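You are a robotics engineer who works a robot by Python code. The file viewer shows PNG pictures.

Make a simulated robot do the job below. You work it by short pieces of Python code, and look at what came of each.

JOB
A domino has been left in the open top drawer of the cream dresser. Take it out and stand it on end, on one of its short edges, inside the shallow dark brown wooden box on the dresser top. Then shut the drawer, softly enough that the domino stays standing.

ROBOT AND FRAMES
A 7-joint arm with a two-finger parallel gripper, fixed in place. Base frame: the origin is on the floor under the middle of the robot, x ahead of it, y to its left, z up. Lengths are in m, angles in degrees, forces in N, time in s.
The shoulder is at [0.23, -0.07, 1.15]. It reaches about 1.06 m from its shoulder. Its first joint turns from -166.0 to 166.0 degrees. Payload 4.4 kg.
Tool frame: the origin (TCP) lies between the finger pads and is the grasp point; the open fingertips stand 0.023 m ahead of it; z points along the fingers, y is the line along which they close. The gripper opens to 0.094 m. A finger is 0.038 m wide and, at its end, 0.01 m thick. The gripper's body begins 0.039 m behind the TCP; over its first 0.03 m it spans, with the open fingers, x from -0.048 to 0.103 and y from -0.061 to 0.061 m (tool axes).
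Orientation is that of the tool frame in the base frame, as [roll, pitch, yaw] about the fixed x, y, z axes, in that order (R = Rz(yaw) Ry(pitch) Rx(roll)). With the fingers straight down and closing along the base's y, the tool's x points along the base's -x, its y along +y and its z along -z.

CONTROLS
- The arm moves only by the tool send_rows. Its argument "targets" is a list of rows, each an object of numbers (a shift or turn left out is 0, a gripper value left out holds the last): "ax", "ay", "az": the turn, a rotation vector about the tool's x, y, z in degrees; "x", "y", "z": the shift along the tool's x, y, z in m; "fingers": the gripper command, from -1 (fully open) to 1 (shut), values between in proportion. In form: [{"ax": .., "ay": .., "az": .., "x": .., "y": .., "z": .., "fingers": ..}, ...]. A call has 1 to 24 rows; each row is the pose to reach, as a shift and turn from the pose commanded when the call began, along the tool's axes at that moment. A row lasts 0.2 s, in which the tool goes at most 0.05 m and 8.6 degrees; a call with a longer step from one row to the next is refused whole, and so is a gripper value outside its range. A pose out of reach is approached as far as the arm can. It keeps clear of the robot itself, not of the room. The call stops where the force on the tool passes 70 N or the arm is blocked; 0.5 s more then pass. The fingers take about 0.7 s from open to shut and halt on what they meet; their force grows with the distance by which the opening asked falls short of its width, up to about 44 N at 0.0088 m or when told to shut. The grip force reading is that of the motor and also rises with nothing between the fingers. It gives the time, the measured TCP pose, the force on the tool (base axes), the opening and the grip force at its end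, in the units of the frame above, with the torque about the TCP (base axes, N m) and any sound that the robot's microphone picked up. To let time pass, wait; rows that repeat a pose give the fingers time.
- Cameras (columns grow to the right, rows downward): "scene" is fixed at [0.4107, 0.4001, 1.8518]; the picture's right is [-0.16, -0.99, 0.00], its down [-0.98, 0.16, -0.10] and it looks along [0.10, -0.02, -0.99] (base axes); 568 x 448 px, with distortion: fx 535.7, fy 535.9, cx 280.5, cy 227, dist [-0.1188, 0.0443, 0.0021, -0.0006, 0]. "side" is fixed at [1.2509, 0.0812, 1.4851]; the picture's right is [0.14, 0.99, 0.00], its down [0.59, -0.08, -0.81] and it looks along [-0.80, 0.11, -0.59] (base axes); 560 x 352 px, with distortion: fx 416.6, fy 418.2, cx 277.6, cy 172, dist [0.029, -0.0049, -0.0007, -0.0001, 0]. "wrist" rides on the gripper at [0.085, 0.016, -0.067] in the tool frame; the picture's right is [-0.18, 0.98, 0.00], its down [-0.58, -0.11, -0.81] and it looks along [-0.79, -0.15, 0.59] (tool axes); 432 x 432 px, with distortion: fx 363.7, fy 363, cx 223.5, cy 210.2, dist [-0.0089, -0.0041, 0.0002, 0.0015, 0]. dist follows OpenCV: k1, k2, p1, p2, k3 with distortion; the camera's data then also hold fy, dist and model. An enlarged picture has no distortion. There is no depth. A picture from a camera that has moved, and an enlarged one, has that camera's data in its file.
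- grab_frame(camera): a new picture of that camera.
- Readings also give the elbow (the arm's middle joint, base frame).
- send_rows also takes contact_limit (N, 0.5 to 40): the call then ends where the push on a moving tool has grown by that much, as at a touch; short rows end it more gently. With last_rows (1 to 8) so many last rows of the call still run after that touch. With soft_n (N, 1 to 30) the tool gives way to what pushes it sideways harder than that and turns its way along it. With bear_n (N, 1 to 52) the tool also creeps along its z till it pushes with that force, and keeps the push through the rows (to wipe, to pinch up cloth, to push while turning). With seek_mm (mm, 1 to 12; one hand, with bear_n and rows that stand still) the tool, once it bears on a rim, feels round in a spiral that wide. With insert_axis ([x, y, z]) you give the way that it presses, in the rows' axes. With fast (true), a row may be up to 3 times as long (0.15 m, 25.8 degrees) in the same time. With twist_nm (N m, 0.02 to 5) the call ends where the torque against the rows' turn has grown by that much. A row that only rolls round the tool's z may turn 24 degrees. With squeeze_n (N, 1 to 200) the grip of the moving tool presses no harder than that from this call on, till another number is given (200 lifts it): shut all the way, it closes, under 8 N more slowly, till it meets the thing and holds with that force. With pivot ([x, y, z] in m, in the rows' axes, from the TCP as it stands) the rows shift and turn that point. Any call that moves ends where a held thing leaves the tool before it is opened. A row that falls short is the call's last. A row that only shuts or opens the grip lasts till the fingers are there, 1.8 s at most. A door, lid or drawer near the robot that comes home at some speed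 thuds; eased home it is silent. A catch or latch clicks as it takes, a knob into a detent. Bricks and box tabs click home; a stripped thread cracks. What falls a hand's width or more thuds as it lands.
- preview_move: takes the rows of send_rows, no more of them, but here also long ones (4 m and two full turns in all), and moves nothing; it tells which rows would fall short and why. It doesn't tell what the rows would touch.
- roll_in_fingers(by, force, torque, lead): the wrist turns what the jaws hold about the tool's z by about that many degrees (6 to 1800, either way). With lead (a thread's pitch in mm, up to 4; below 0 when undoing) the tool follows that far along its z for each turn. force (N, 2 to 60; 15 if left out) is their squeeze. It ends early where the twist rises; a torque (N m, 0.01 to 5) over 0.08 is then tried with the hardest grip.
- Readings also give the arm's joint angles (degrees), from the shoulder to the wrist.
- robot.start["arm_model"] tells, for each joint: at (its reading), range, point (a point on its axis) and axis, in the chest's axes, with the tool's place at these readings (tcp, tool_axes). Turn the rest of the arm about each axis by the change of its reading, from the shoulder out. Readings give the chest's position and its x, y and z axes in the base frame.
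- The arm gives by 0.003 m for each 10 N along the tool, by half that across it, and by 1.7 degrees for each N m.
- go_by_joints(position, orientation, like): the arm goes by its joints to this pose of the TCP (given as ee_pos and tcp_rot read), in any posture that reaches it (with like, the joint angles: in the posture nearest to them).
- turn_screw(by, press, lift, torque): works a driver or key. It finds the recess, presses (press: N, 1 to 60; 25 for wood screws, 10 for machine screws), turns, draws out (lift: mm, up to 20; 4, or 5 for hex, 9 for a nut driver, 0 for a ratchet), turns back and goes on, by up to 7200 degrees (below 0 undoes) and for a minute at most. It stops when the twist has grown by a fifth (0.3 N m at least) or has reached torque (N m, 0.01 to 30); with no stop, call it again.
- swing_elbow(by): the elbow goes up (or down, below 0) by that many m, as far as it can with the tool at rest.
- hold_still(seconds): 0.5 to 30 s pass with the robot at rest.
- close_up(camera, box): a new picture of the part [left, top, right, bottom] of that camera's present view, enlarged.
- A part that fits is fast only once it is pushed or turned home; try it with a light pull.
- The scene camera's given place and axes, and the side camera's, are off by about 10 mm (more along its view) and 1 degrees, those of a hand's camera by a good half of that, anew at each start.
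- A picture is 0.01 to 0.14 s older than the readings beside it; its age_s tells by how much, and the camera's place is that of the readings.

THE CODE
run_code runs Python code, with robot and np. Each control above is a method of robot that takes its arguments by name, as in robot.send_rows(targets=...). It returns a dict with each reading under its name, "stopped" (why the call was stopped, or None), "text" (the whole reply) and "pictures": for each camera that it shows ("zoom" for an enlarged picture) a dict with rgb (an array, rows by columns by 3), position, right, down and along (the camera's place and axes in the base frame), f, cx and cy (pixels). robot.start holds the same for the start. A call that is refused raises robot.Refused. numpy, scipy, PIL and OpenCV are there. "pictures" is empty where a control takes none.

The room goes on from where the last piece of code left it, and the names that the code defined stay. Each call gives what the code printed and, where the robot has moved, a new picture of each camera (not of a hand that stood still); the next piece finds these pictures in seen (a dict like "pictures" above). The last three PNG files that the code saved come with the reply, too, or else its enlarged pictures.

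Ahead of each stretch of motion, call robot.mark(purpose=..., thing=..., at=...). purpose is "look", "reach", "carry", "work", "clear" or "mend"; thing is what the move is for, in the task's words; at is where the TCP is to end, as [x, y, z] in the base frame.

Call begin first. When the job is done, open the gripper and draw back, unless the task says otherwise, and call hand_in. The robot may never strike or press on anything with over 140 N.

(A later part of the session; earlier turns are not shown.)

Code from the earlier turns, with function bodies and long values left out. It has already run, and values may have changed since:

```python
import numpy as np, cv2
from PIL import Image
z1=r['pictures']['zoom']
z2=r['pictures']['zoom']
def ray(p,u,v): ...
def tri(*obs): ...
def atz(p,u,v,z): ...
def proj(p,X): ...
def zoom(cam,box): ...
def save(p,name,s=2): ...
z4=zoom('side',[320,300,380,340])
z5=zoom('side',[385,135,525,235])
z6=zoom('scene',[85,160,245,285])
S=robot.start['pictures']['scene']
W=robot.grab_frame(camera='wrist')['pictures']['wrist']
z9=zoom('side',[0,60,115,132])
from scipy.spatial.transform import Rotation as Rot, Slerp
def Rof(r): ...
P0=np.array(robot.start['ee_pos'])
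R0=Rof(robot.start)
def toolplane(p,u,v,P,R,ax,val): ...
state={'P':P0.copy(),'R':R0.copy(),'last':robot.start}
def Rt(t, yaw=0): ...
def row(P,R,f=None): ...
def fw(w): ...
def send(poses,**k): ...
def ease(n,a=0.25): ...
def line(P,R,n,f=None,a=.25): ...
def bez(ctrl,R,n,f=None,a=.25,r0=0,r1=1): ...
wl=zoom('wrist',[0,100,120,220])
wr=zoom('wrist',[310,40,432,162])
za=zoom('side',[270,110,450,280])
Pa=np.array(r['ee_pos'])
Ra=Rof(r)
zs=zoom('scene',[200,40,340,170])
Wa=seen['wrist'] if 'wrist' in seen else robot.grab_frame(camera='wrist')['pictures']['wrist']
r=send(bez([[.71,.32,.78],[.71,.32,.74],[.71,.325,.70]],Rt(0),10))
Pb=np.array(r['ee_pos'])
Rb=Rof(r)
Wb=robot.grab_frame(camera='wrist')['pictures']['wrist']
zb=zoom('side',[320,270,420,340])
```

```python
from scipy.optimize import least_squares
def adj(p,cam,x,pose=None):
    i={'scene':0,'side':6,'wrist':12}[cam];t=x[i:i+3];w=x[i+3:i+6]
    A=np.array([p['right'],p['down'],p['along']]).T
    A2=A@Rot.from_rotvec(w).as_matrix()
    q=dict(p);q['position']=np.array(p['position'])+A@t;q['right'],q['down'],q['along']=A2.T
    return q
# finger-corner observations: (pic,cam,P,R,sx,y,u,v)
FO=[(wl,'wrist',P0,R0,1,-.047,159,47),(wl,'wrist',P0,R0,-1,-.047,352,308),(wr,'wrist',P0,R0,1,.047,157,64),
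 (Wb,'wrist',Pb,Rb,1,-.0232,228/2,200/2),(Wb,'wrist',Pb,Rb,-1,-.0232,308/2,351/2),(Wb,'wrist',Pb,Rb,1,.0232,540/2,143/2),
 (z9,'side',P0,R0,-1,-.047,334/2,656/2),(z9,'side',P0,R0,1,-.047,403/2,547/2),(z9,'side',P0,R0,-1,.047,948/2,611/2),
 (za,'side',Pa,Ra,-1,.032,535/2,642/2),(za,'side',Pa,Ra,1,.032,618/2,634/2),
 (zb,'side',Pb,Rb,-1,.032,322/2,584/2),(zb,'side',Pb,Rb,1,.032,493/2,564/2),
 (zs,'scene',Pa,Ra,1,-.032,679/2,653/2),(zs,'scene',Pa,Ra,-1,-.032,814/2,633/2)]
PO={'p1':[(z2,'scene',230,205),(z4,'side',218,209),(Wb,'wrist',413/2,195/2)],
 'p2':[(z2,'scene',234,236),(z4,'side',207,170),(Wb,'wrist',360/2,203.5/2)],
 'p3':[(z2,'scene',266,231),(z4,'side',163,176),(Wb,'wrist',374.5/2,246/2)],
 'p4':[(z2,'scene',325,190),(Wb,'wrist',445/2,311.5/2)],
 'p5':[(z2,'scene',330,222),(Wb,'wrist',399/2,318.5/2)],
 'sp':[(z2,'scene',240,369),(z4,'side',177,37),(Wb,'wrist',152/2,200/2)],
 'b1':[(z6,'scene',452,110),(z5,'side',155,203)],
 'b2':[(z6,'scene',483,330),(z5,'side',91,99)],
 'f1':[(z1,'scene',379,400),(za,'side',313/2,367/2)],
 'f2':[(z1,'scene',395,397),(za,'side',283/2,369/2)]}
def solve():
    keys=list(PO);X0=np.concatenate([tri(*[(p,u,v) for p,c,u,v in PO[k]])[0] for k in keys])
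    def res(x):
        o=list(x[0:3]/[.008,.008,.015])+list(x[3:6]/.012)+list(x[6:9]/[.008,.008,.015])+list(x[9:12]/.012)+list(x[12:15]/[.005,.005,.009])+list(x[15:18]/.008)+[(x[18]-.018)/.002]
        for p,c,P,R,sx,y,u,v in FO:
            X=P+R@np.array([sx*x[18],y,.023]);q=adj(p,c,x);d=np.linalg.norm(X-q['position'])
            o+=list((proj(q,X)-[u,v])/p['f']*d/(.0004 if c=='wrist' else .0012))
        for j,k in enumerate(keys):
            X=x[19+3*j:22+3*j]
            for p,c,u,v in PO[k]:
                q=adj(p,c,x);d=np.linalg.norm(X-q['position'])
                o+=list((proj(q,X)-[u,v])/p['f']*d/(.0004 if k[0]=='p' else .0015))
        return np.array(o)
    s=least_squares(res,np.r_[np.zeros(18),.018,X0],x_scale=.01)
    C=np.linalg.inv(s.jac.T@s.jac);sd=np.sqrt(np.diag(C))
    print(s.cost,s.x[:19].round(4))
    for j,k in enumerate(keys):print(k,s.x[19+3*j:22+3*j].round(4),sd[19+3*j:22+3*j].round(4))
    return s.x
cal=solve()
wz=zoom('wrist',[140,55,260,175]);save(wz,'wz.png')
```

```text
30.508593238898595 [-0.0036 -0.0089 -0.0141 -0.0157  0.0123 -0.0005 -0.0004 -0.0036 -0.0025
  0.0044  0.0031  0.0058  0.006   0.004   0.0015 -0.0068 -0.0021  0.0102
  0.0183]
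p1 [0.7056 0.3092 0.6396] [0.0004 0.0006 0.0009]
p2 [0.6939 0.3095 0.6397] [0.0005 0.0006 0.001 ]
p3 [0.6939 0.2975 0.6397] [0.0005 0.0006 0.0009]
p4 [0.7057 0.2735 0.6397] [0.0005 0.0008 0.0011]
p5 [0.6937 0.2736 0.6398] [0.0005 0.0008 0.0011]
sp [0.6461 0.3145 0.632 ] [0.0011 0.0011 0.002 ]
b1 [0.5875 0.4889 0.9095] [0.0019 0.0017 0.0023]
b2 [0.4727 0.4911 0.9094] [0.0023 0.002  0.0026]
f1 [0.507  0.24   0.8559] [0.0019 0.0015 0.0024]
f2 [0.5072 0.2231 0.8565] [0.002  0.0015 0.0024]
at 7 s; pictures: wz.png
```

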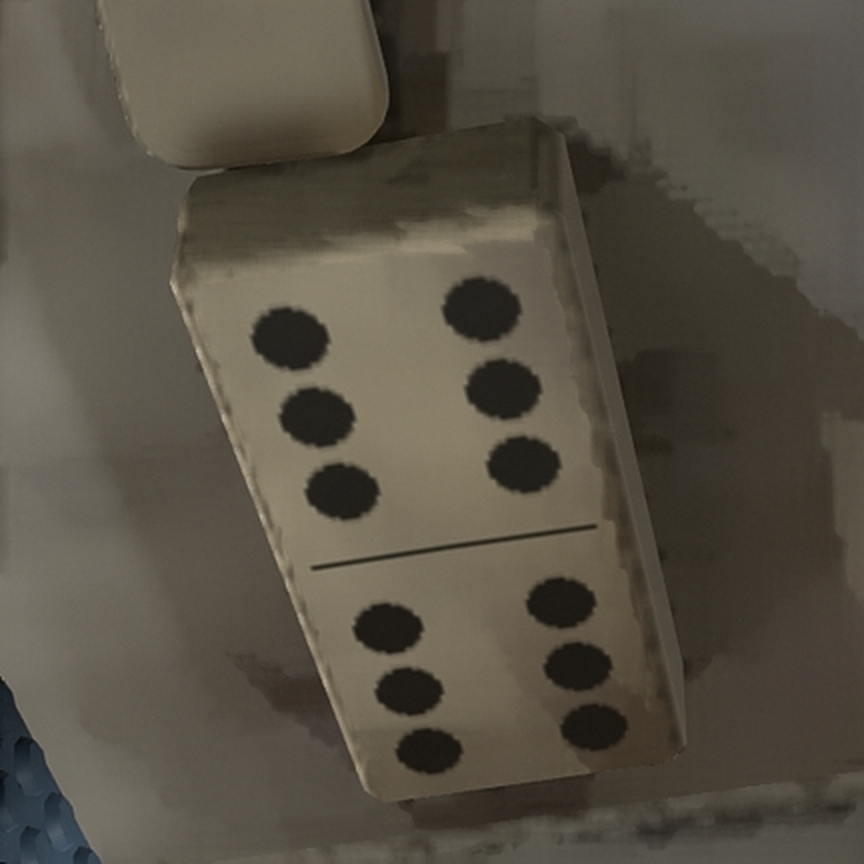

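```python
def atp(p,u,v,ax,val):
    o,d=ray(p,u,v);return (o+d*(val-o[ax])/d[ax]).round(4)
q=adj(wz,'wrist',cal)
print('bottom edge',atp(q,200/2,178/2,1,.3153),atp(q,535/2,117/2,1,.315))
print('side bottom',atp(q,568/2,140/2,0,.7116),atp(q,684/2,680/2,0,.7116))
print('spoon',atz(q,135/2,140/2,.633),atz(q,388/2,100/2,.633))
qb=adj(Wb,'wrist',cal)
print('spoons',atz(qb,213/2,185/2,.633),atz(qb,100/2,0,.633),atz(qb,278/2,0,.633),atz(qb,553/2,110/2,.633),atz(qb,551/2,0,.633))
q5=adj(z5,'side',cal);q6=adj(z6,'scene',cal)
print('box rim',[atz(q6,u,v,.9095) for u,v in [(440,106),(457,122),(486,320),(470,335),(65,162),(51,178),(466,220),(473,220)]])
print('box bottom',atp(q5,170,235,0,.591),atp(q5,280,224,0,.591),atp(q5,170,204,0,.591),atp(q5,86,133,1,.486),atp(q5,148,229,1,.486))
qs=adj(S,'scene',cal);print('edge',atz(qs,202,0,.88),atz(qs,235,225,.88))
zz=zoom('side',[395,150,475,205])
im=(255*(zz['rgb']/255.)**.5).astype(np.uint8);Image.fromarray(im).resize((1120,700),Image.LANCZOS).save('zz.png')
print(zz['rgb'].shape)
```

```text
bottom edge [0.6894 0.3153 0.6307] [0.7101 0.315  0.63  ]
side bottom [0.7116 0.3127 0.6293] [0.7116 0.2696 0.6323]
spoon [0.6871 0.3199 0.633 ] [0.7023 0.3196 0.633 ]
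spoons [0.6615 0.3157 0.633 ] [0.6588 0.3561 0.633 ] [0.69   0.3499 0.633 ] [0.7366 0.3192 0.633 ] [0.7378 0.3406 0.633 ]
box rim [array([0.5907, 0.4951, 0.9095]), array([0.581 , 0.4877, 0.9095]), array([0.4772, 0.488 , 0.9095]), array([0.4709, 0.4973, 0.9095]), array([0.5919, 0.6901, 0.9095]), array([0.5848, 0.6983, 0.9095]), array([0.5298, 0.4906, 0.9095]), array([0.5293, 0.487 , 0.9095])]
box bottom [0.591  0.5021 0.8846] [0.591  0.5763 0.8846] [0.591  0.4966 0.9106] [0.4869 0.486  0.8911] [0.591  0.486  0.8915]
edge [0.9718 0.4583 0.88  ] [0.5209 0.4591 0.88  ]
(350, 560, 3)
at 7 s; pictures: zz.png
```

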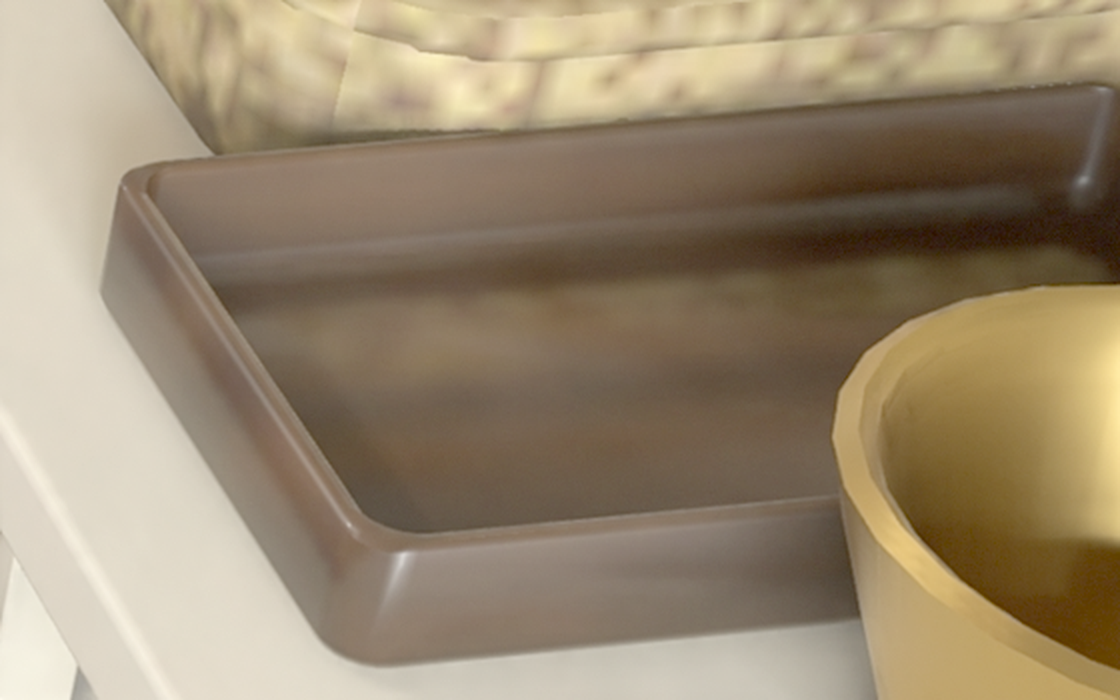

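```python
g=robot.grab_frame(camera='wrist');print(g['text'])
c0=R0.T@(W['position']-P0);print(c0, Rb.T@(Wb['position']-Pb), Rb.T@(g['pictures']['wrist']['position']-Pb))
for k in ('right','down','along'):print(R0.T@W[k],Rb.T@Wb[k])
```

```text
taken
[ 0.0842      0.01721569 -0.06627005] [ 0.08626183  0.01626316 -0.06810673] [ 0.08626183  0.01626316 -0.06810673]
[-0.1825      0.98329693  0.00261618] [-0.1825364   0.98316906 -0.00165049]
[-0.5823     -0.10599345 -0.80598622] [-0.58162492 -0.10935043 -0.80613956]
[-0.7922     -0.14853318  0.59184166] [-0.79272088 -0.14609942  0.59183093]
at 7 s; pictures: none, as the robot has not moved
```

```python
robot.mark(purpose='reach',thing='domino',at=[.7003,.321,.655])
r=send(bez([[.7003,.321,.685],[.7003,.321,.68],[.7003,.321,.6552]],Rt(0),6,fw(.040)),contact_limit=5)
Pc=np.array(r['ee_pos']);Rc=Rof(r)
Wc=robot.grab_frame(camera='wrist')['pictures']['wrist'];save(Wc,'w.png')
wc=zoom('wrist',[100,60,300,260]);save(wc,'wz.png')
zc=zoom('side',[335,300,395,340]);save(zc,'zc.png')
```

```text
t: 9.9
ee_pos: [0.6973, 0.3202, 0.6566]
tcp_rot: [-179.7, 0.0, 90.2]
wrist_force: [-0.5, -0.4, -1.1]
ft_torque: [0.01, 0.02, 0.0]
gripper_width: 0.0405
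grasp_force: 0.0
joint angles: [-40.2, 75.9, -0.6, 89.4, 2.7, 14.8, 127.3]
elbow: [0.5825, 0.2292, 1.2244]
joints allow a turn about the tool's z of: [90.0, -350.0]
chest position: [0.2317, 0.0006, 1.1495]
chest axes: [[1.0, 0.0, -0.0014], [0.0, 1.0, -0.0006], [0.0014, 0.0006, 1.0]]
at 10 s; pictures: scene, wrist, side, w.png, wz.png, zc.png
```

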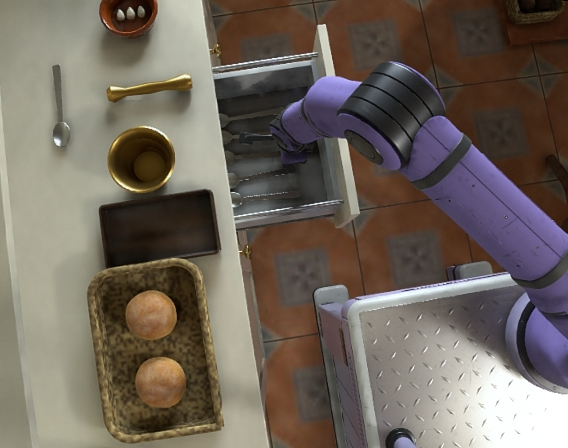

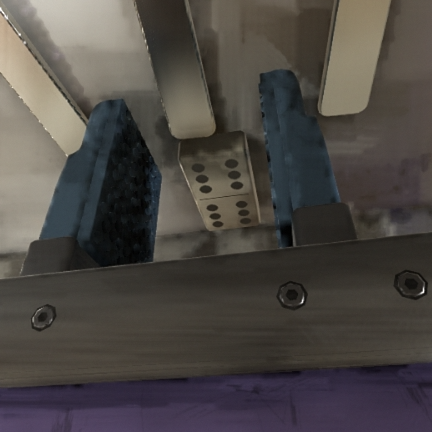

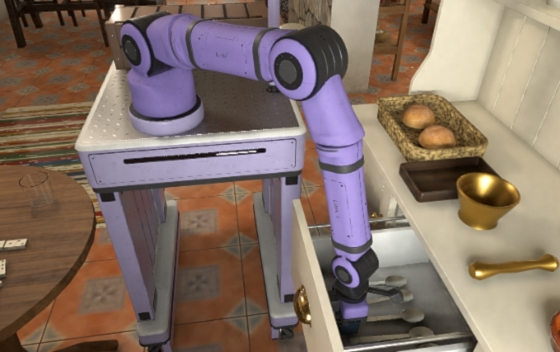

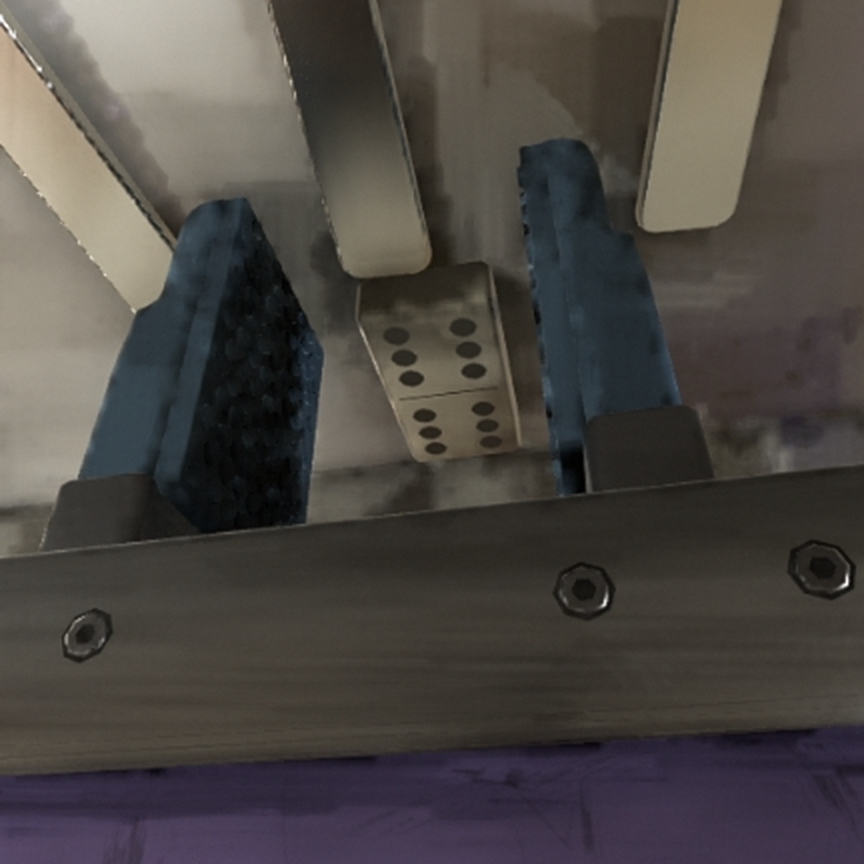

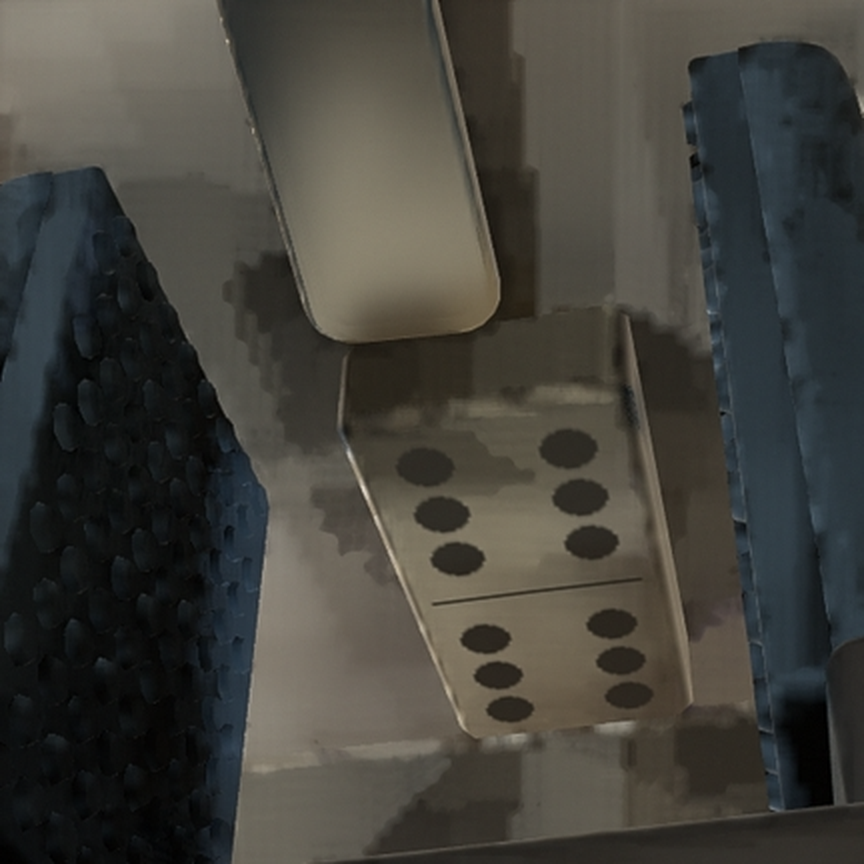

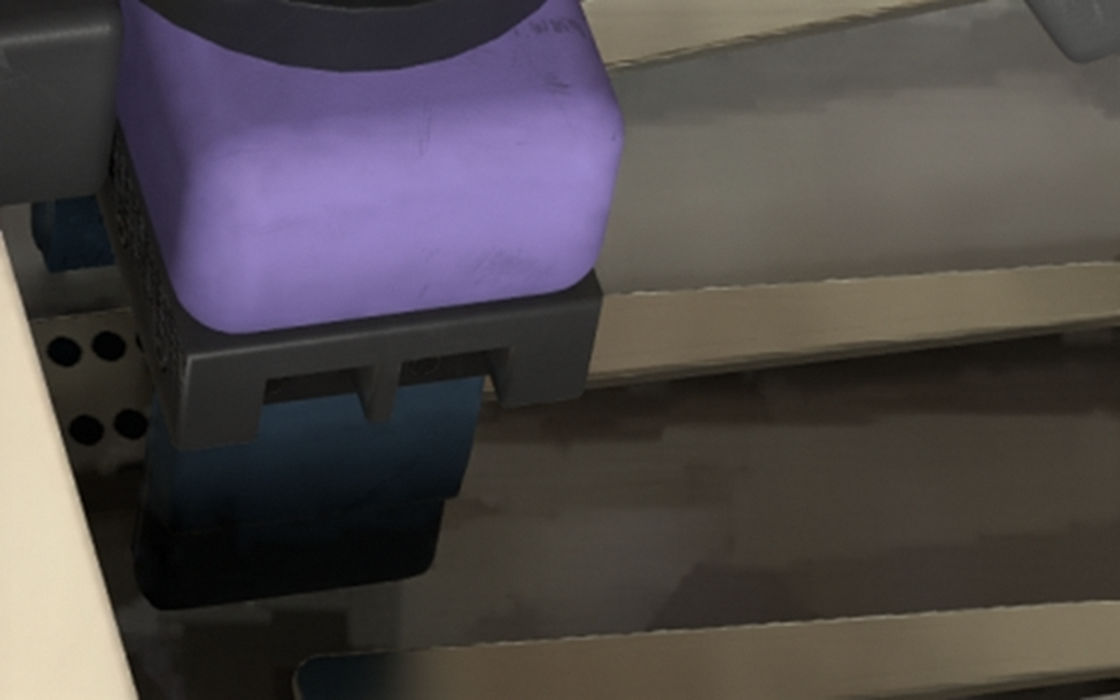

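```python
def dompose(p,px):
    q=adj(p,'wrist',cal)
    obj=np.array([[sx*.00592,y,0] for sx in (-1,1) for y in (.0179,.0119,.006,-.006,-.0119,-.0179)])
    return q,obj
px=np.array([(425,467),(442,514),(457,559),(486,638),(498,675),(510,709),(568,448),(580,497),(591,542),(612,623),(621,660),(630,695)])/2
q,obj=dompose(wc,px)
f=lambda x:np.concatenate([proj(q,x[:3]+Rot.from_rotvec(x[3:]).apply(o))-u for o,u in zip(obj,px)])
s=least_squares(f,[.7,.29,.64,0,0,0]);print(s.x[:3],np.degrees(s.x[3:]),s.cost)
print('cam in tool',Rc.T@(wc['position']-Pc))
for u,v,x in [(103,166,-1),(268,495,-1),(688,60,1)]:
    print(atp(q,u/2,v/2,0,Pc[0]+x*.0202),atz(q,u/2,v/2,.633))
print(atz(q,300/2,320/2,.632),atz(q,216/2,0,.632),atz(q,345/2,355/2,.630))
```

```text
[0.69939369 0.29289729 0.63900635] [ 0.01469876  0.24527222 -0.27056401] 0.8710048495560262
cam in tool [ 0.08573979  0.01705044 -0.06669019]
[0.6771 0.3391 0.633 ] [0.6771 0.3391 0.633 ]
[0.6771 0.3033 0.6327] [0.6773 0.3036 0.633 ]
[0.7175 0.2789 0.5422] [0.7186 0.3396 0.633 ]
[0.686  0.3219 0.632 ] [0.689  0.3491 0.632 ] [0.6877 0.3158 0.63  ]
at 10 s; pictures: none, as the robot has not moved
```

```python
r=send([([.7012,.321,.6542],Rt(0),1)]*6,squeeze_n=16)
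wd=zoom('wrist',[100,60,300,260]);save(wd,'wz.png')
```

```text
t: 11.6
ee_pos: [0.7004, 0.3204, 0.653]
tcp_rot: [-180.0, 0.2, 90.3]
wrist_force: [-0.6, 0.4, 0.9]
mean force: [-0.02, -0.12, 0.01]
ft_torque: [-0.01, 0.0, 0.01]
gripper_width: 0.0233
grasp_force: 12.4
joint angles: [-40.5, 76.1, -0.9, 88.9, 2.8, 15.2, 127.4]
elbow: [0.584, 0.2292, 1.2203]
joints allow a turn about the tool's z of: [90.0, -350.0]
chest position: [0.2317, 0.0006, 1.1495]
chest axes: [[1.0, 0.0, -0.0014], [0.0, 1.0, -0.0006], [0.0014, 0.0006, 1.0]]
at 12 s; pictures: scene, wrist, side, wz.png
```

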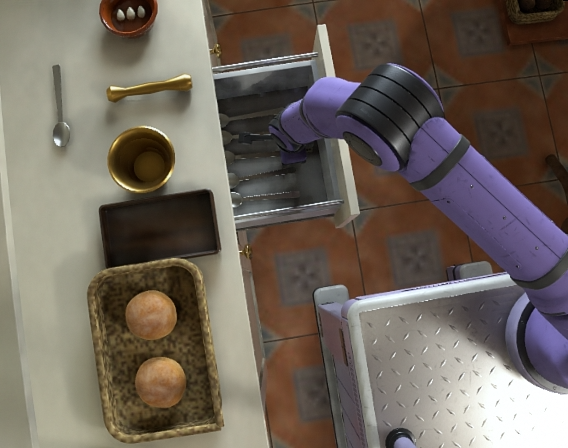

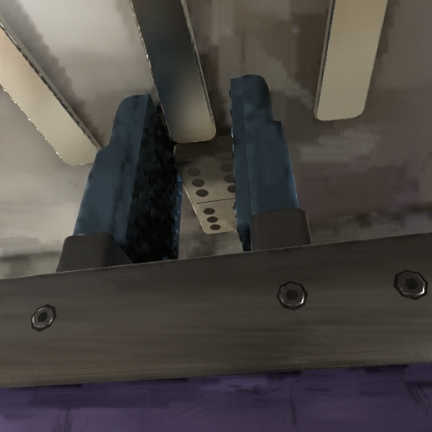

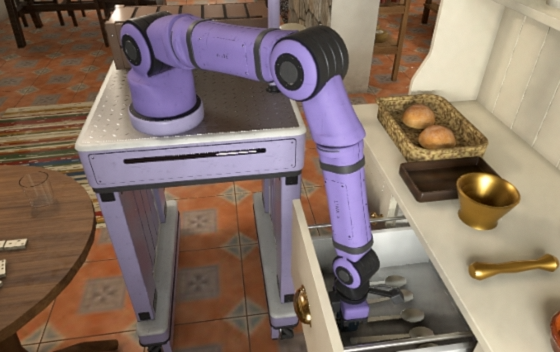

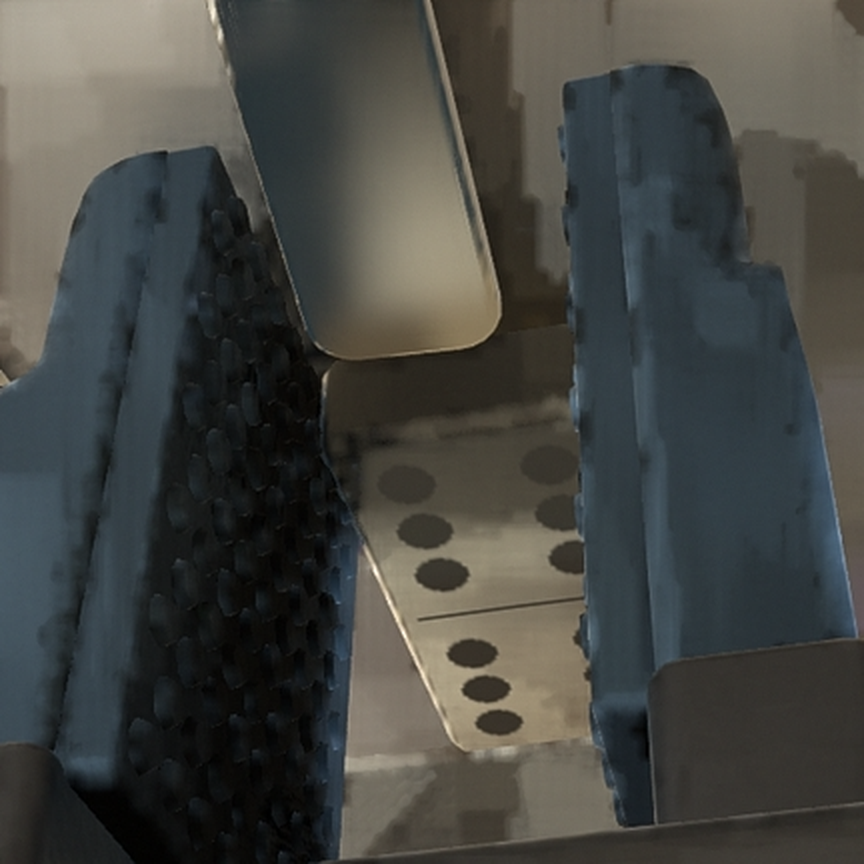

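```python
am=robot.start['arm_model'];chest=np.array([.2317,.0006,1.1495])
def fk(q,full=False):
    T=np.eye(4);pts=[];axs=[]
    for i in range(7):
        a=np.array(am['axis'][i]);p=np.array(am['point'][i])
        pts.append(T[:3,:3]@p+T[:3,3]+chest);axs.append(T[:3,:3]@a)
        Ri=Rot.from_rotvec(a*np.radians(q[i]-am['at'][i])).as_matrix();M=np.eye(4);M[:3,:3]=Ri;M[:3,3]=p-Ri@p;T=T@M
    P=T[:3,:3]@np.array(am['tcp'])+T[:3,3]+chest;R=T[:3,:3]@np.array(am['tool_axes']).T
    return (P,R,pts,axs) if full else (P,R)
def ik(q,P,R):
    q=np.array(q,float)
    for _ in range(60):
        p,r_,pts,axs=fk(q,True);e=np.r_[P-p,.3*Rot.from_matrix(R@r_.T).as_rotvec()]
        J=np.array([np.r_[np.cross(a,p-o),.3*a] for o,a in zip(pts,axs)]).T
        q+=np.degrees(J.T@np.linalg.solve(J@J.T+1e-4*np.eye(6),e*.5))
    return q
def sim(poses,q=None,every=2):
    q=state['last']['joint angles'] if q is None else q
    for i,p in enumerate(poses):
        q=ik(q,np.array(p[0]),p[1])
        if i%every==every-1:print(np.round(p[0],3),q.round(0),'elbow',fk(q,True)[2][3].round(2),'wrist',fk(q,True)[2][5].round(2))
    return q
from math import comb
def path(ctrl_segments,n,tilt,a=.2):
    B=[];p=state['P']
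    for c in ctrl_segments:
        C=np.array([p]+[np.array(k) for k in c]);m=len(C)-1;t=np.linspace(0,1,300)
        B.append(sum(comb(m,i)*((1-t)**(m-i)*t**i)[:,None]*C[i] for i in range(m+1)));p=C[-1]
    return np.vstack(B)
B=path([[[.7012,.32,.89]],[[.7012,.32,1.0],[.56,.45,1.04],[.532,.50,.99]]],0,0)
L=np.r_[0,np.cumsum(np.linalg.norm(np.diff(B,axis=0),axis=1))]
u=np.clip((L-.24)/(L[-1]-.24),0,1);T=90*(u*u*(3-2*u)*.5+u*.5)
M=np.r_[0,np.cumsum(np.hypot(np.diff(L)/.045,np.diff(T)/8))];print(M[-1])
ss=ease(24,.17)*M[-1]
carry=[(np.array([np.interp(s,M,B[:,j]) for j in range(3)]),Rt(np.interp(s,M,T)),None) for s in ss]
print(np.diff(np.interp(ss,M,T)).max())
qq=sim(carry)
print(robot.preview_move(targets=[row(*p) for p in carry])['text'])
```

```text
18.57182404828945
6.705216272011157
[0.701 0.321 0.675] [-40.  74.  -1.  90.   3.  16. 127.] elbow [0.58 0.23 1.24] wrist [0.7  0.32 0.85]
[0.701 0.321 0.736] [-40.  67.  -1.  95.   3.  18. 127.] elbow [0.57 0.22 1.29] wrist [0.7  0.32 0.91]
[0.701 0.32  0.82 ] [-40.  58.  -1. 100.   3.  22. 127.] elbow [0.55 0.2  1.36] wrist [0.7  0.32 1.  ]
[0.701 0.321 0.902] [-40.  49.  -0. 103.   3.  27. 127.] elbow [0.52 0.17 1.43] wrist [0.7  0.32 1.08]
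[0.686 0.334 0.948] [-30.  43.  11. 108.   8.  21. 120.] elbow [0.53 0.11 1.46] wrist [0.69 0.29 1.12]
[0.664 0.355 0.976] [-18.  43.  27. 113.  13.  12. 113.] elbow [0.55 0.05 1.47] wrist [0.66 0.28 1.14]
[0.64  0.379 0.993] [ -4.  49.  46. 118.  14.   1. 107.] elbow [ 0.6  -0.01  1.44] wrist [0.64 0.27 1.13]
[0.615 0.403 1.005] [  5.  60.  60. 121.   9. -10. 104.] elbow [ 0.65 -0.07  1.36] wrist [0.62 0.26 1.11]
[0.589 0.43  1.011] [  8.  74.  69. 123.   0. -19. 102.] elbow [ 0.68 -0.09  1.27] wrist [0.59 0.27 1.08]
[0.561 0.462 1.009] [  8.  89.  74. 123. -11. -25.  99.] elbow [ 0.7  -0.09  1.15] wrist [0.56 0.29 1.04]
[0.539 0.49  0.998] [  5. 100.  77. 121. -21. -27.  97.] elbow [ 0.69 -0.07  1.06] wrist [0.54 0.31 1.01]
[0.532 0.5   0.99 ] [  4. 104.  78. 119. -25. -27.  97.] elbow [ 0.68 -0.06  1.03] wrist [0.53 0.32 0.99]
every row is in reach
at 12 s; pictures: scene, wrist, side
```

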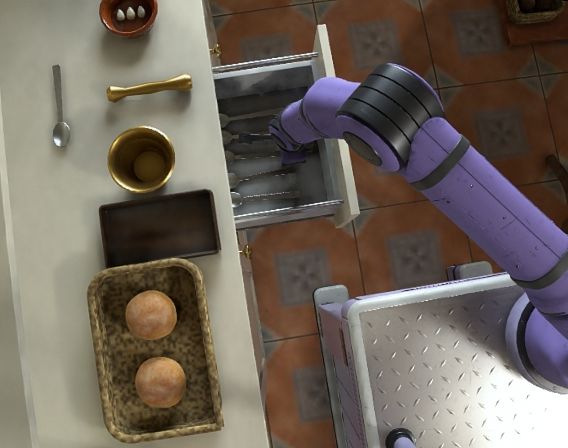

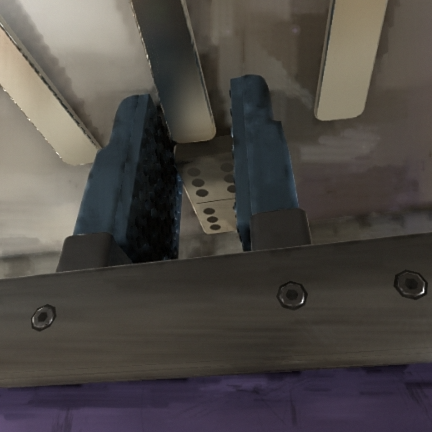

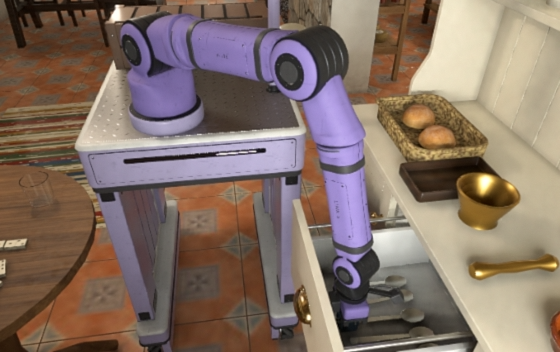

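```python
robot.mark(purpose='carry',thing='domino',at=[.532,.513,.94])
r=send(carry)
Pe=np.array(r['ee_pos']);Re=Rof(r)
we=zoom('wrist',[100,60,300,260]);save(we,'wz.png')
ze=zoom('side',[350,90,490,215]);save(ze,'ze.png')
zse=zoom('scene',[150,150,290,275]);save(zse,'zs.png')
```

```text
t: 16.9
ee_pos: [0.5299, 0.4981, 0.9884]
tcp_rot: [176.3, -89.8, 93.6]
wrist_force: [1.6, 0.7, -0.4]
ft_torque: [-0.01, -0.03, 0.01]
gripper_width: 0.0233
grasp_force: 13.3
joint angles: [4.1, 103.3, 77.4, 119.6, -25.0, -28.0, 98.2]
elbow: [0.6824, -0.0635, 1.0357]
joints allow a turn about the tool's z of: [110.0, -360.0]
chest position: [0.2317, 0.0001, 1.1495]
chest axes: [[1.0, 0.0, -0.0014], [0.0, 1.0, -0.0002], [0.0014, 0.0002, 1.0]]
at 17 s; pictures: scene, wrist, side, wz.png, ze.png, zs.png
```

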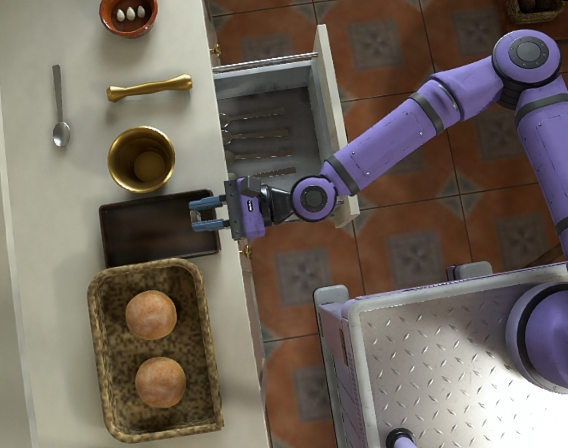

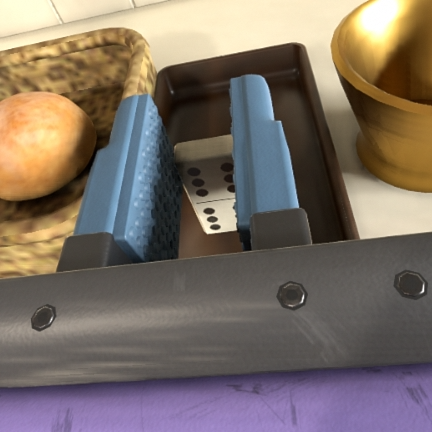

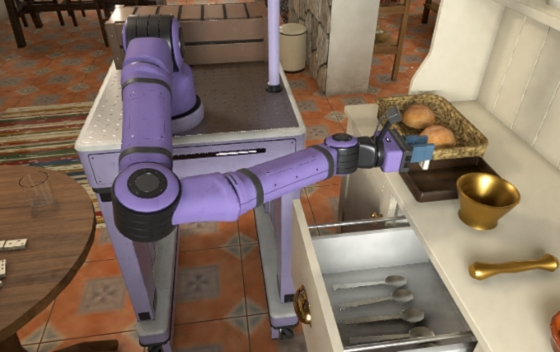

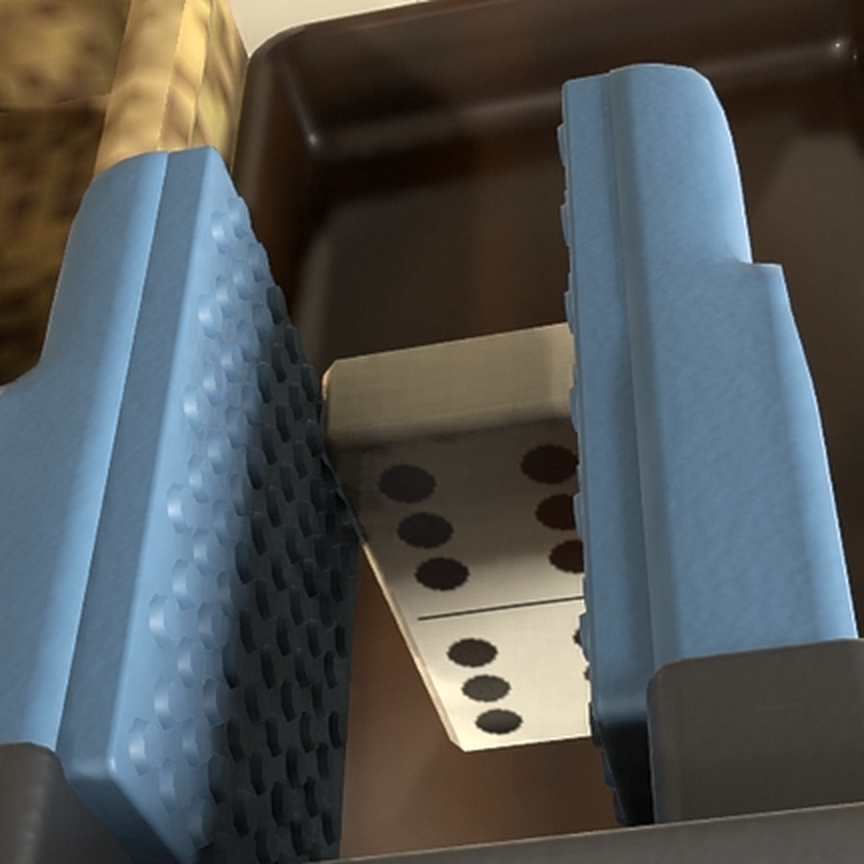

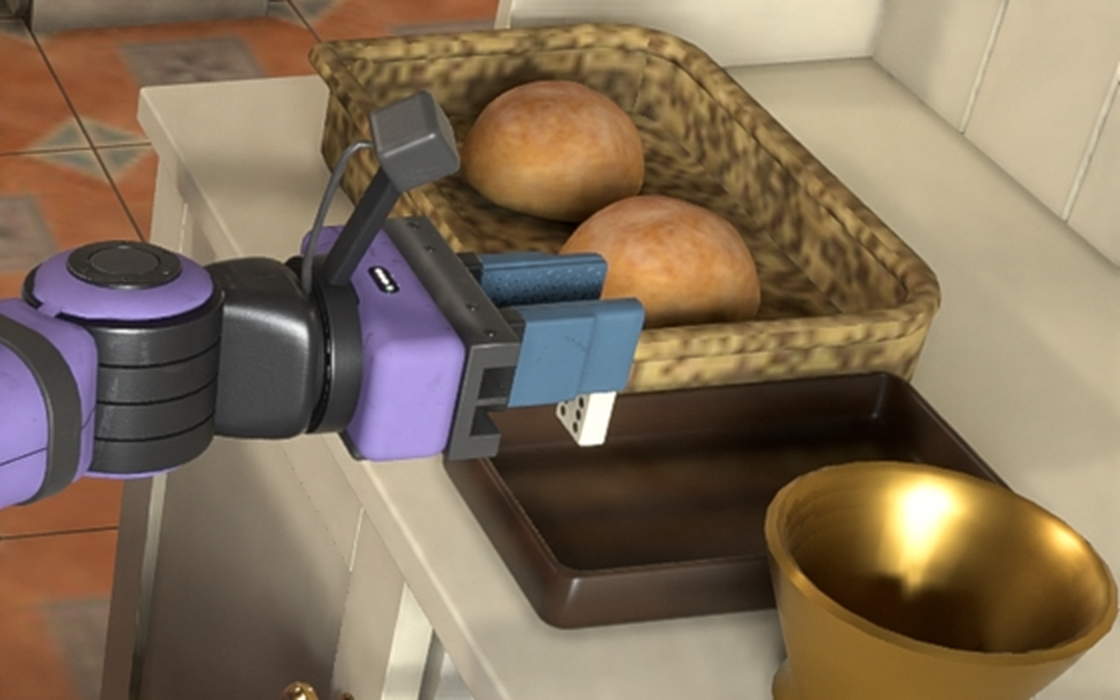

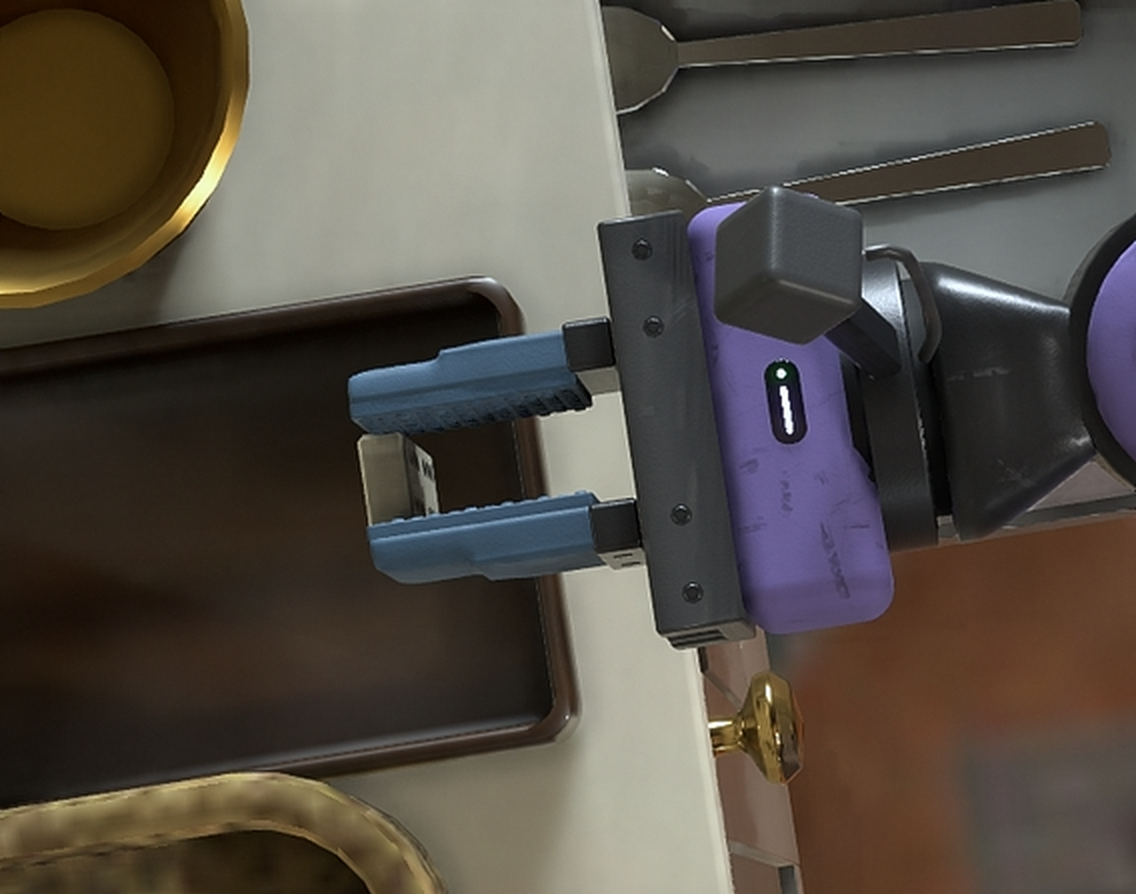

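```python
We=robot.grab_frame(camera='wrist')['pictures']['wrist']
FO+= [(zse,'scene',Pe,Re,1,-.0117,367/2,529/2),(zse,'scene',Pe,Re,1,.0117,350/2,413/2),(ze,'side',Pe,Re,1,.0117,638/2,297/2),(ze,'side',Pe,Re,1,-.0117,607/2,263/2),(ze,'side',Pe,Re,-1,.0205,625/2,390/2),
      (we,'wrist',Pe,Re,1,-.0117,216/2,147/2),(we,'wrist',Pe,Re,1,.0117,562/2,81/2)]
PO['b3']=[(z6,'scene',56,167),(We,'wrist',302,44)]
PO['b4']=[(ze,'side',893/2,374/2),(we,'wrist',268/2,40/2)]
cal=solve()
q=adj(zse,'scene',cal)
print('rail',atz(q,598/2,225/2,1.01),atz(q,657/2,630/2,1.01),'rim',atz(q,553/2,500/2,.9095),atz(q,577/2,700/2,.9095))
print('floor corner',tri((adj(ze,'side',cal),875/2,420/2),(adj(we,'wrist',cal),315/2,145/2)))
print('floor corner',tri((adj(z6,'scene',cal),78,185),(adj(we,'wrist',cal),840/2,47/2)))
q=adj(ze,'side',cal);print('domino bottom',atp(q,580/2,445/2,0,Pe[0]+.012),atp(q,603/2,443/2,0,Pe[0]+.012),atp(q,616/2,393/2,0,Pe[0]+.012))
print('box side',atp(q,600/2,626/2,0,.591),atp(q,600/2,570/2,0,.591))
wf=zoom('wrist',[150,20,330,200]);Image.fromarray((255*(wf['rgb']/255.)**.5).astype(np.uint8)).resize((864,864),Image.LANCZOS).save('wf.png')
print(Re.round(4), Re.T@(We['position']-Pe))
```

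```text
91.84542004383118 [-0.0047 -0.0025 -0.0163 -0.0108  0.0145 -0.0098 -0.0007 -0.0029 -0.0027
  0.0052  0.0034  0.0058  0.006   0.0039  0.0012 -0.0119 -0.0001  0.013
  0.0189]
p1 [0.706  0.3091 0.6404] [0.0004 0.0005 0.0007]
p2 [0.6943 0.3093 0.6405] [0.0004 0.0005 0.0007]
p3 [0.6943 0.2973 0.6406] [0.0004 0.0005 0.0007]
p4 [0.7063 0.2735 0.6408] [0.0004 0.0007 0.0009]
p5 [0.6942 0.2734 0.6409] [0.0005 0.0006 0.0009]
sp [0.6464 0.3141 0.6326] [0.0011 0.001  0.0018]
b1 [0.5854 0.4897 0.9078] [0.0014 0.0012 0.002 ]
b2 [0.4704 0.4913 0.908 ] [0.0016 0.0013 0.0021]
f1 [0.5069 0.2393 0.8562] [0.0016 0.0012 0.0022]
f2 [0.5073 0.2224 0.8569] [0.0016 0.0012 0.0022]
b3 [0.5846 0.6956 0.9089] [0.0015 0.0025 0.0028]
b4 [0.4711 0.6969 0.9081] [0.0025 0.0032 0.0025]
rail [0.5781 0.4595 1.01  ] [0.4843 0.4592 1.01  ] rim [0.5293 0.4869 0.9095] [0.4782 0.488  0.9095]
floor corner (array([0.4733, 0.6944, 0.8851]), [0.0013, 0.0013])
floor corner (array([0.5774, 0.6911, 0.8899]), [0.0003, 0.0003])
domino bottom [0.5419 0.513  0.9379] [0.5419 0.5228 0.9379] [0.5419 0.5228 0.9622]
box side [0.591  0.511  0.8843] [0.591  0.5046 0.9137]
[[-2.0e-04  1.0e+00  1.7e-03]
 [ 3.5e-03 -1.7e-03  1.0e+00]
 [ 1.0e+00  2.0e-04 -3.5e-03]] [ 0.08796751  0.01573431 -0.0658795 ]
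at 17 s; pictures: wf.png
```

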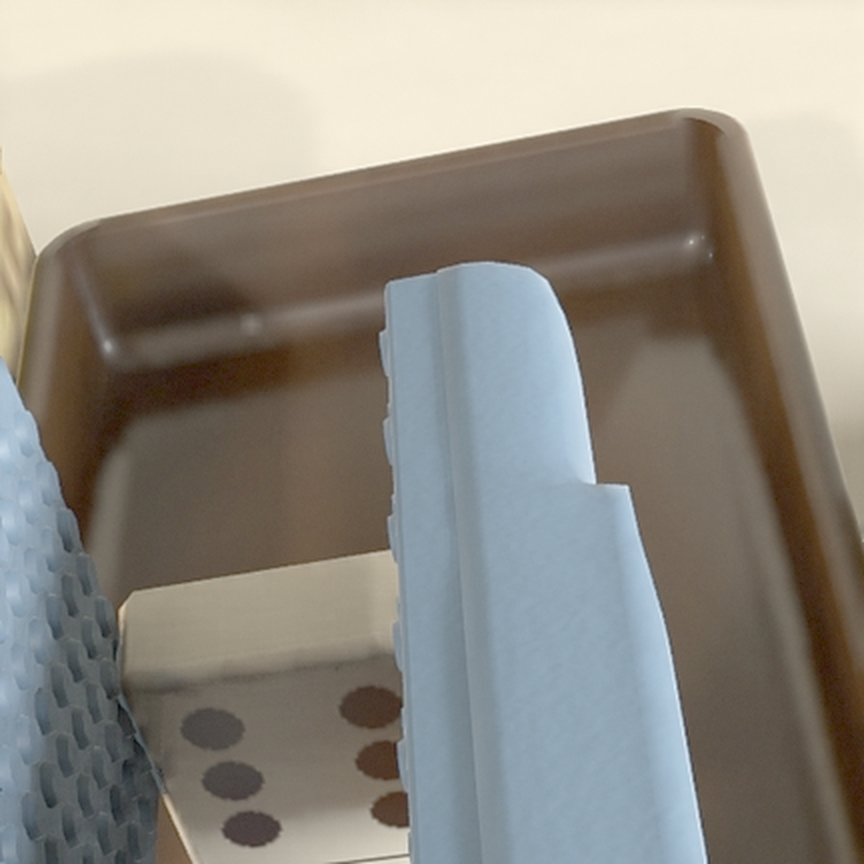

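```python
robot.mark(purpose='carry',thing='domino',at=[.531,.514,.937])
r=send(bez([[.531,.514,.98],[.531,.514,.965],[.531,.514,.9425]],Rt(90),6,a=.35))
if r['stopped'] is None and abs(r['wrist_force'][2])<2.5:
    r=send([([.531,.514,.9425-.0006*(i+1)],Rt(90),None) for i in range(15)],contact_limit=2.0)
wg=zoom('wrist',[100,60,300,260]);save(wg,'wz.png')
zg=zoom('side',[370,130,470,205]);save(zg,'ze.png')
```

```text
t: 18.4
ee_pos: [0.5309, 0.5119, 0.9437]
tcp_rot: [173.1, -89.7, 96.6]
wrist_force: [0.7, 0.3, 0.3]
ft_torque: [0.0, 0.03, -0.02]
gripper_width: 0.0233
grasp_force: 12.8
joint angles: [2.6, 107.4, 74.9, 115.2, -32.8, -26.8, 101.9]
elbow: [0.6728, -0.0515, 1.0012]
joints allow a turn about the tool's z of: [100.0, -360.0]
chest position: [0.2317, 0.0002, 1.1495]
chest axes: [[1.0, 0.0, -0.0014], [0.0, 1.0, -0.0002], [0.0014, 0.0002, 1.0]]
t: 21.3
ee_pos: [0.5299, 0.5124, 0.9361]
tcp_rot: [-171.4, -89.8, 81.3]
wrist_force: [-0.2, 0.4, -0.6]
ft_torque: [0.02, 0.01, 0.02]
gripper_width: 0.0233
grasp_force: 12.8
joint angles: [2.0, 106.0, 73.4, 114.9, -35.9, -27.8, 106.0]
elbow: [0.6777, -0.0452, 1.0099]
joints allow a turn about the tool's z of: [90.0, -360.0]
chest position: [0.2317, 0.0001, 1.1495]
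chest axes: [[1.0, 0.0, -0.0014], [0.0, 1.0, -0.0002], [0.0014, 0.0002, 1.0]]
stopped in row 12: the force on the tool changed by as much as was asked; the commanded pose now lies on the row's line, as far along as the tool got
at 21 s; pictures: scene, wrist, side, wz.png, ze.png
```

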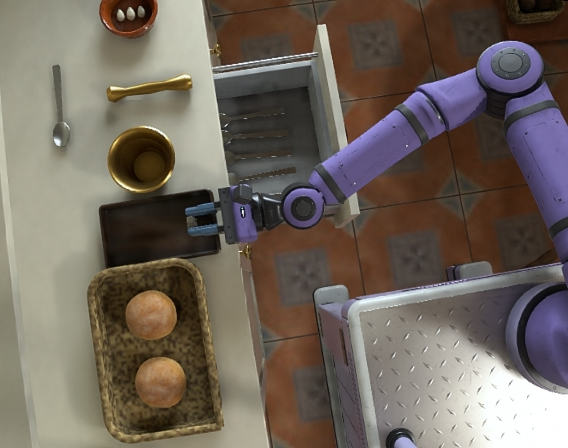

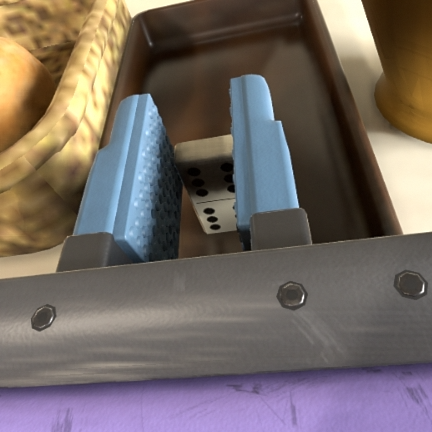

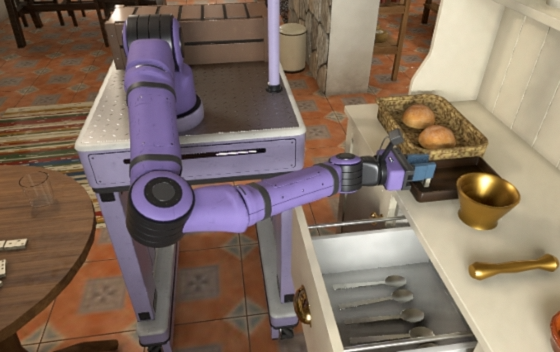

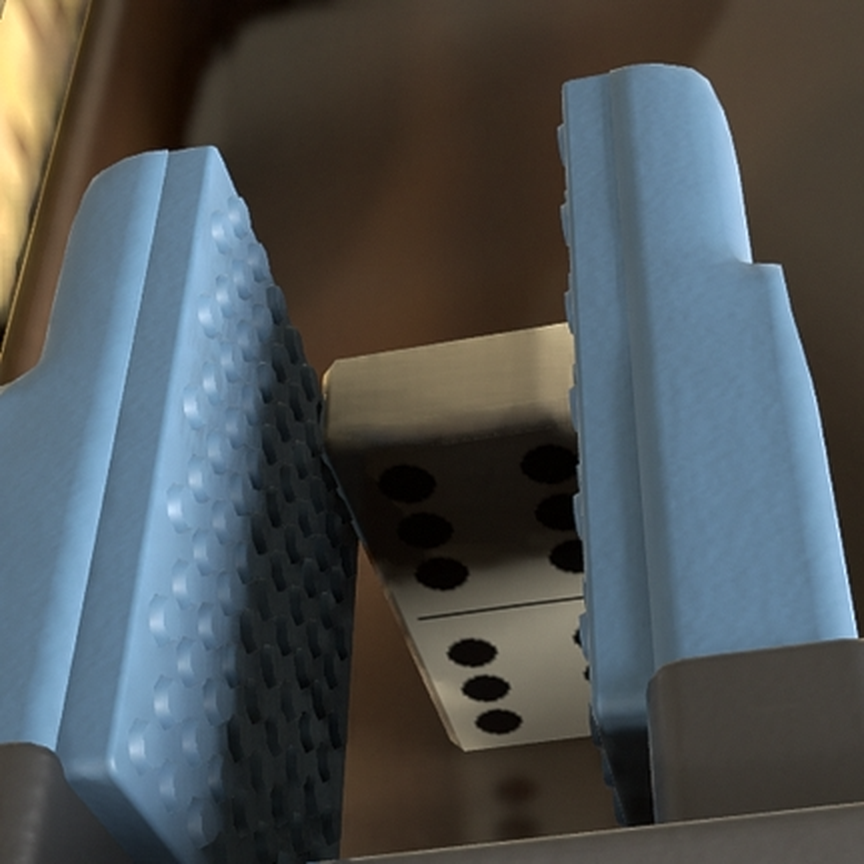

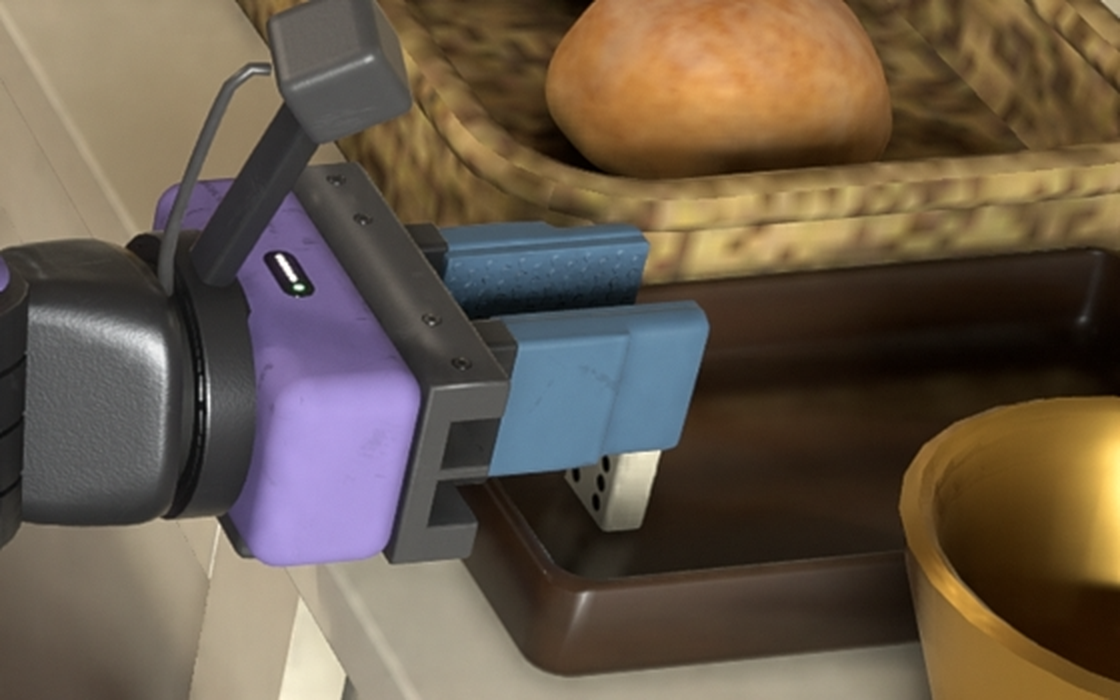

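```python
wh=zoom('wrist',[180,190,255,265]);Image.fromarray((255*(wh['rgb']/255.)**.6).astype(np.uint8)).resize((864,864),Image.LANCZOS).save('wf.png')
zsg=zoom('scene',[170,175,260,260]);save(zsg,'zs.png')
```

```text
at 21 s; pictures: wf.png, zs.png
```

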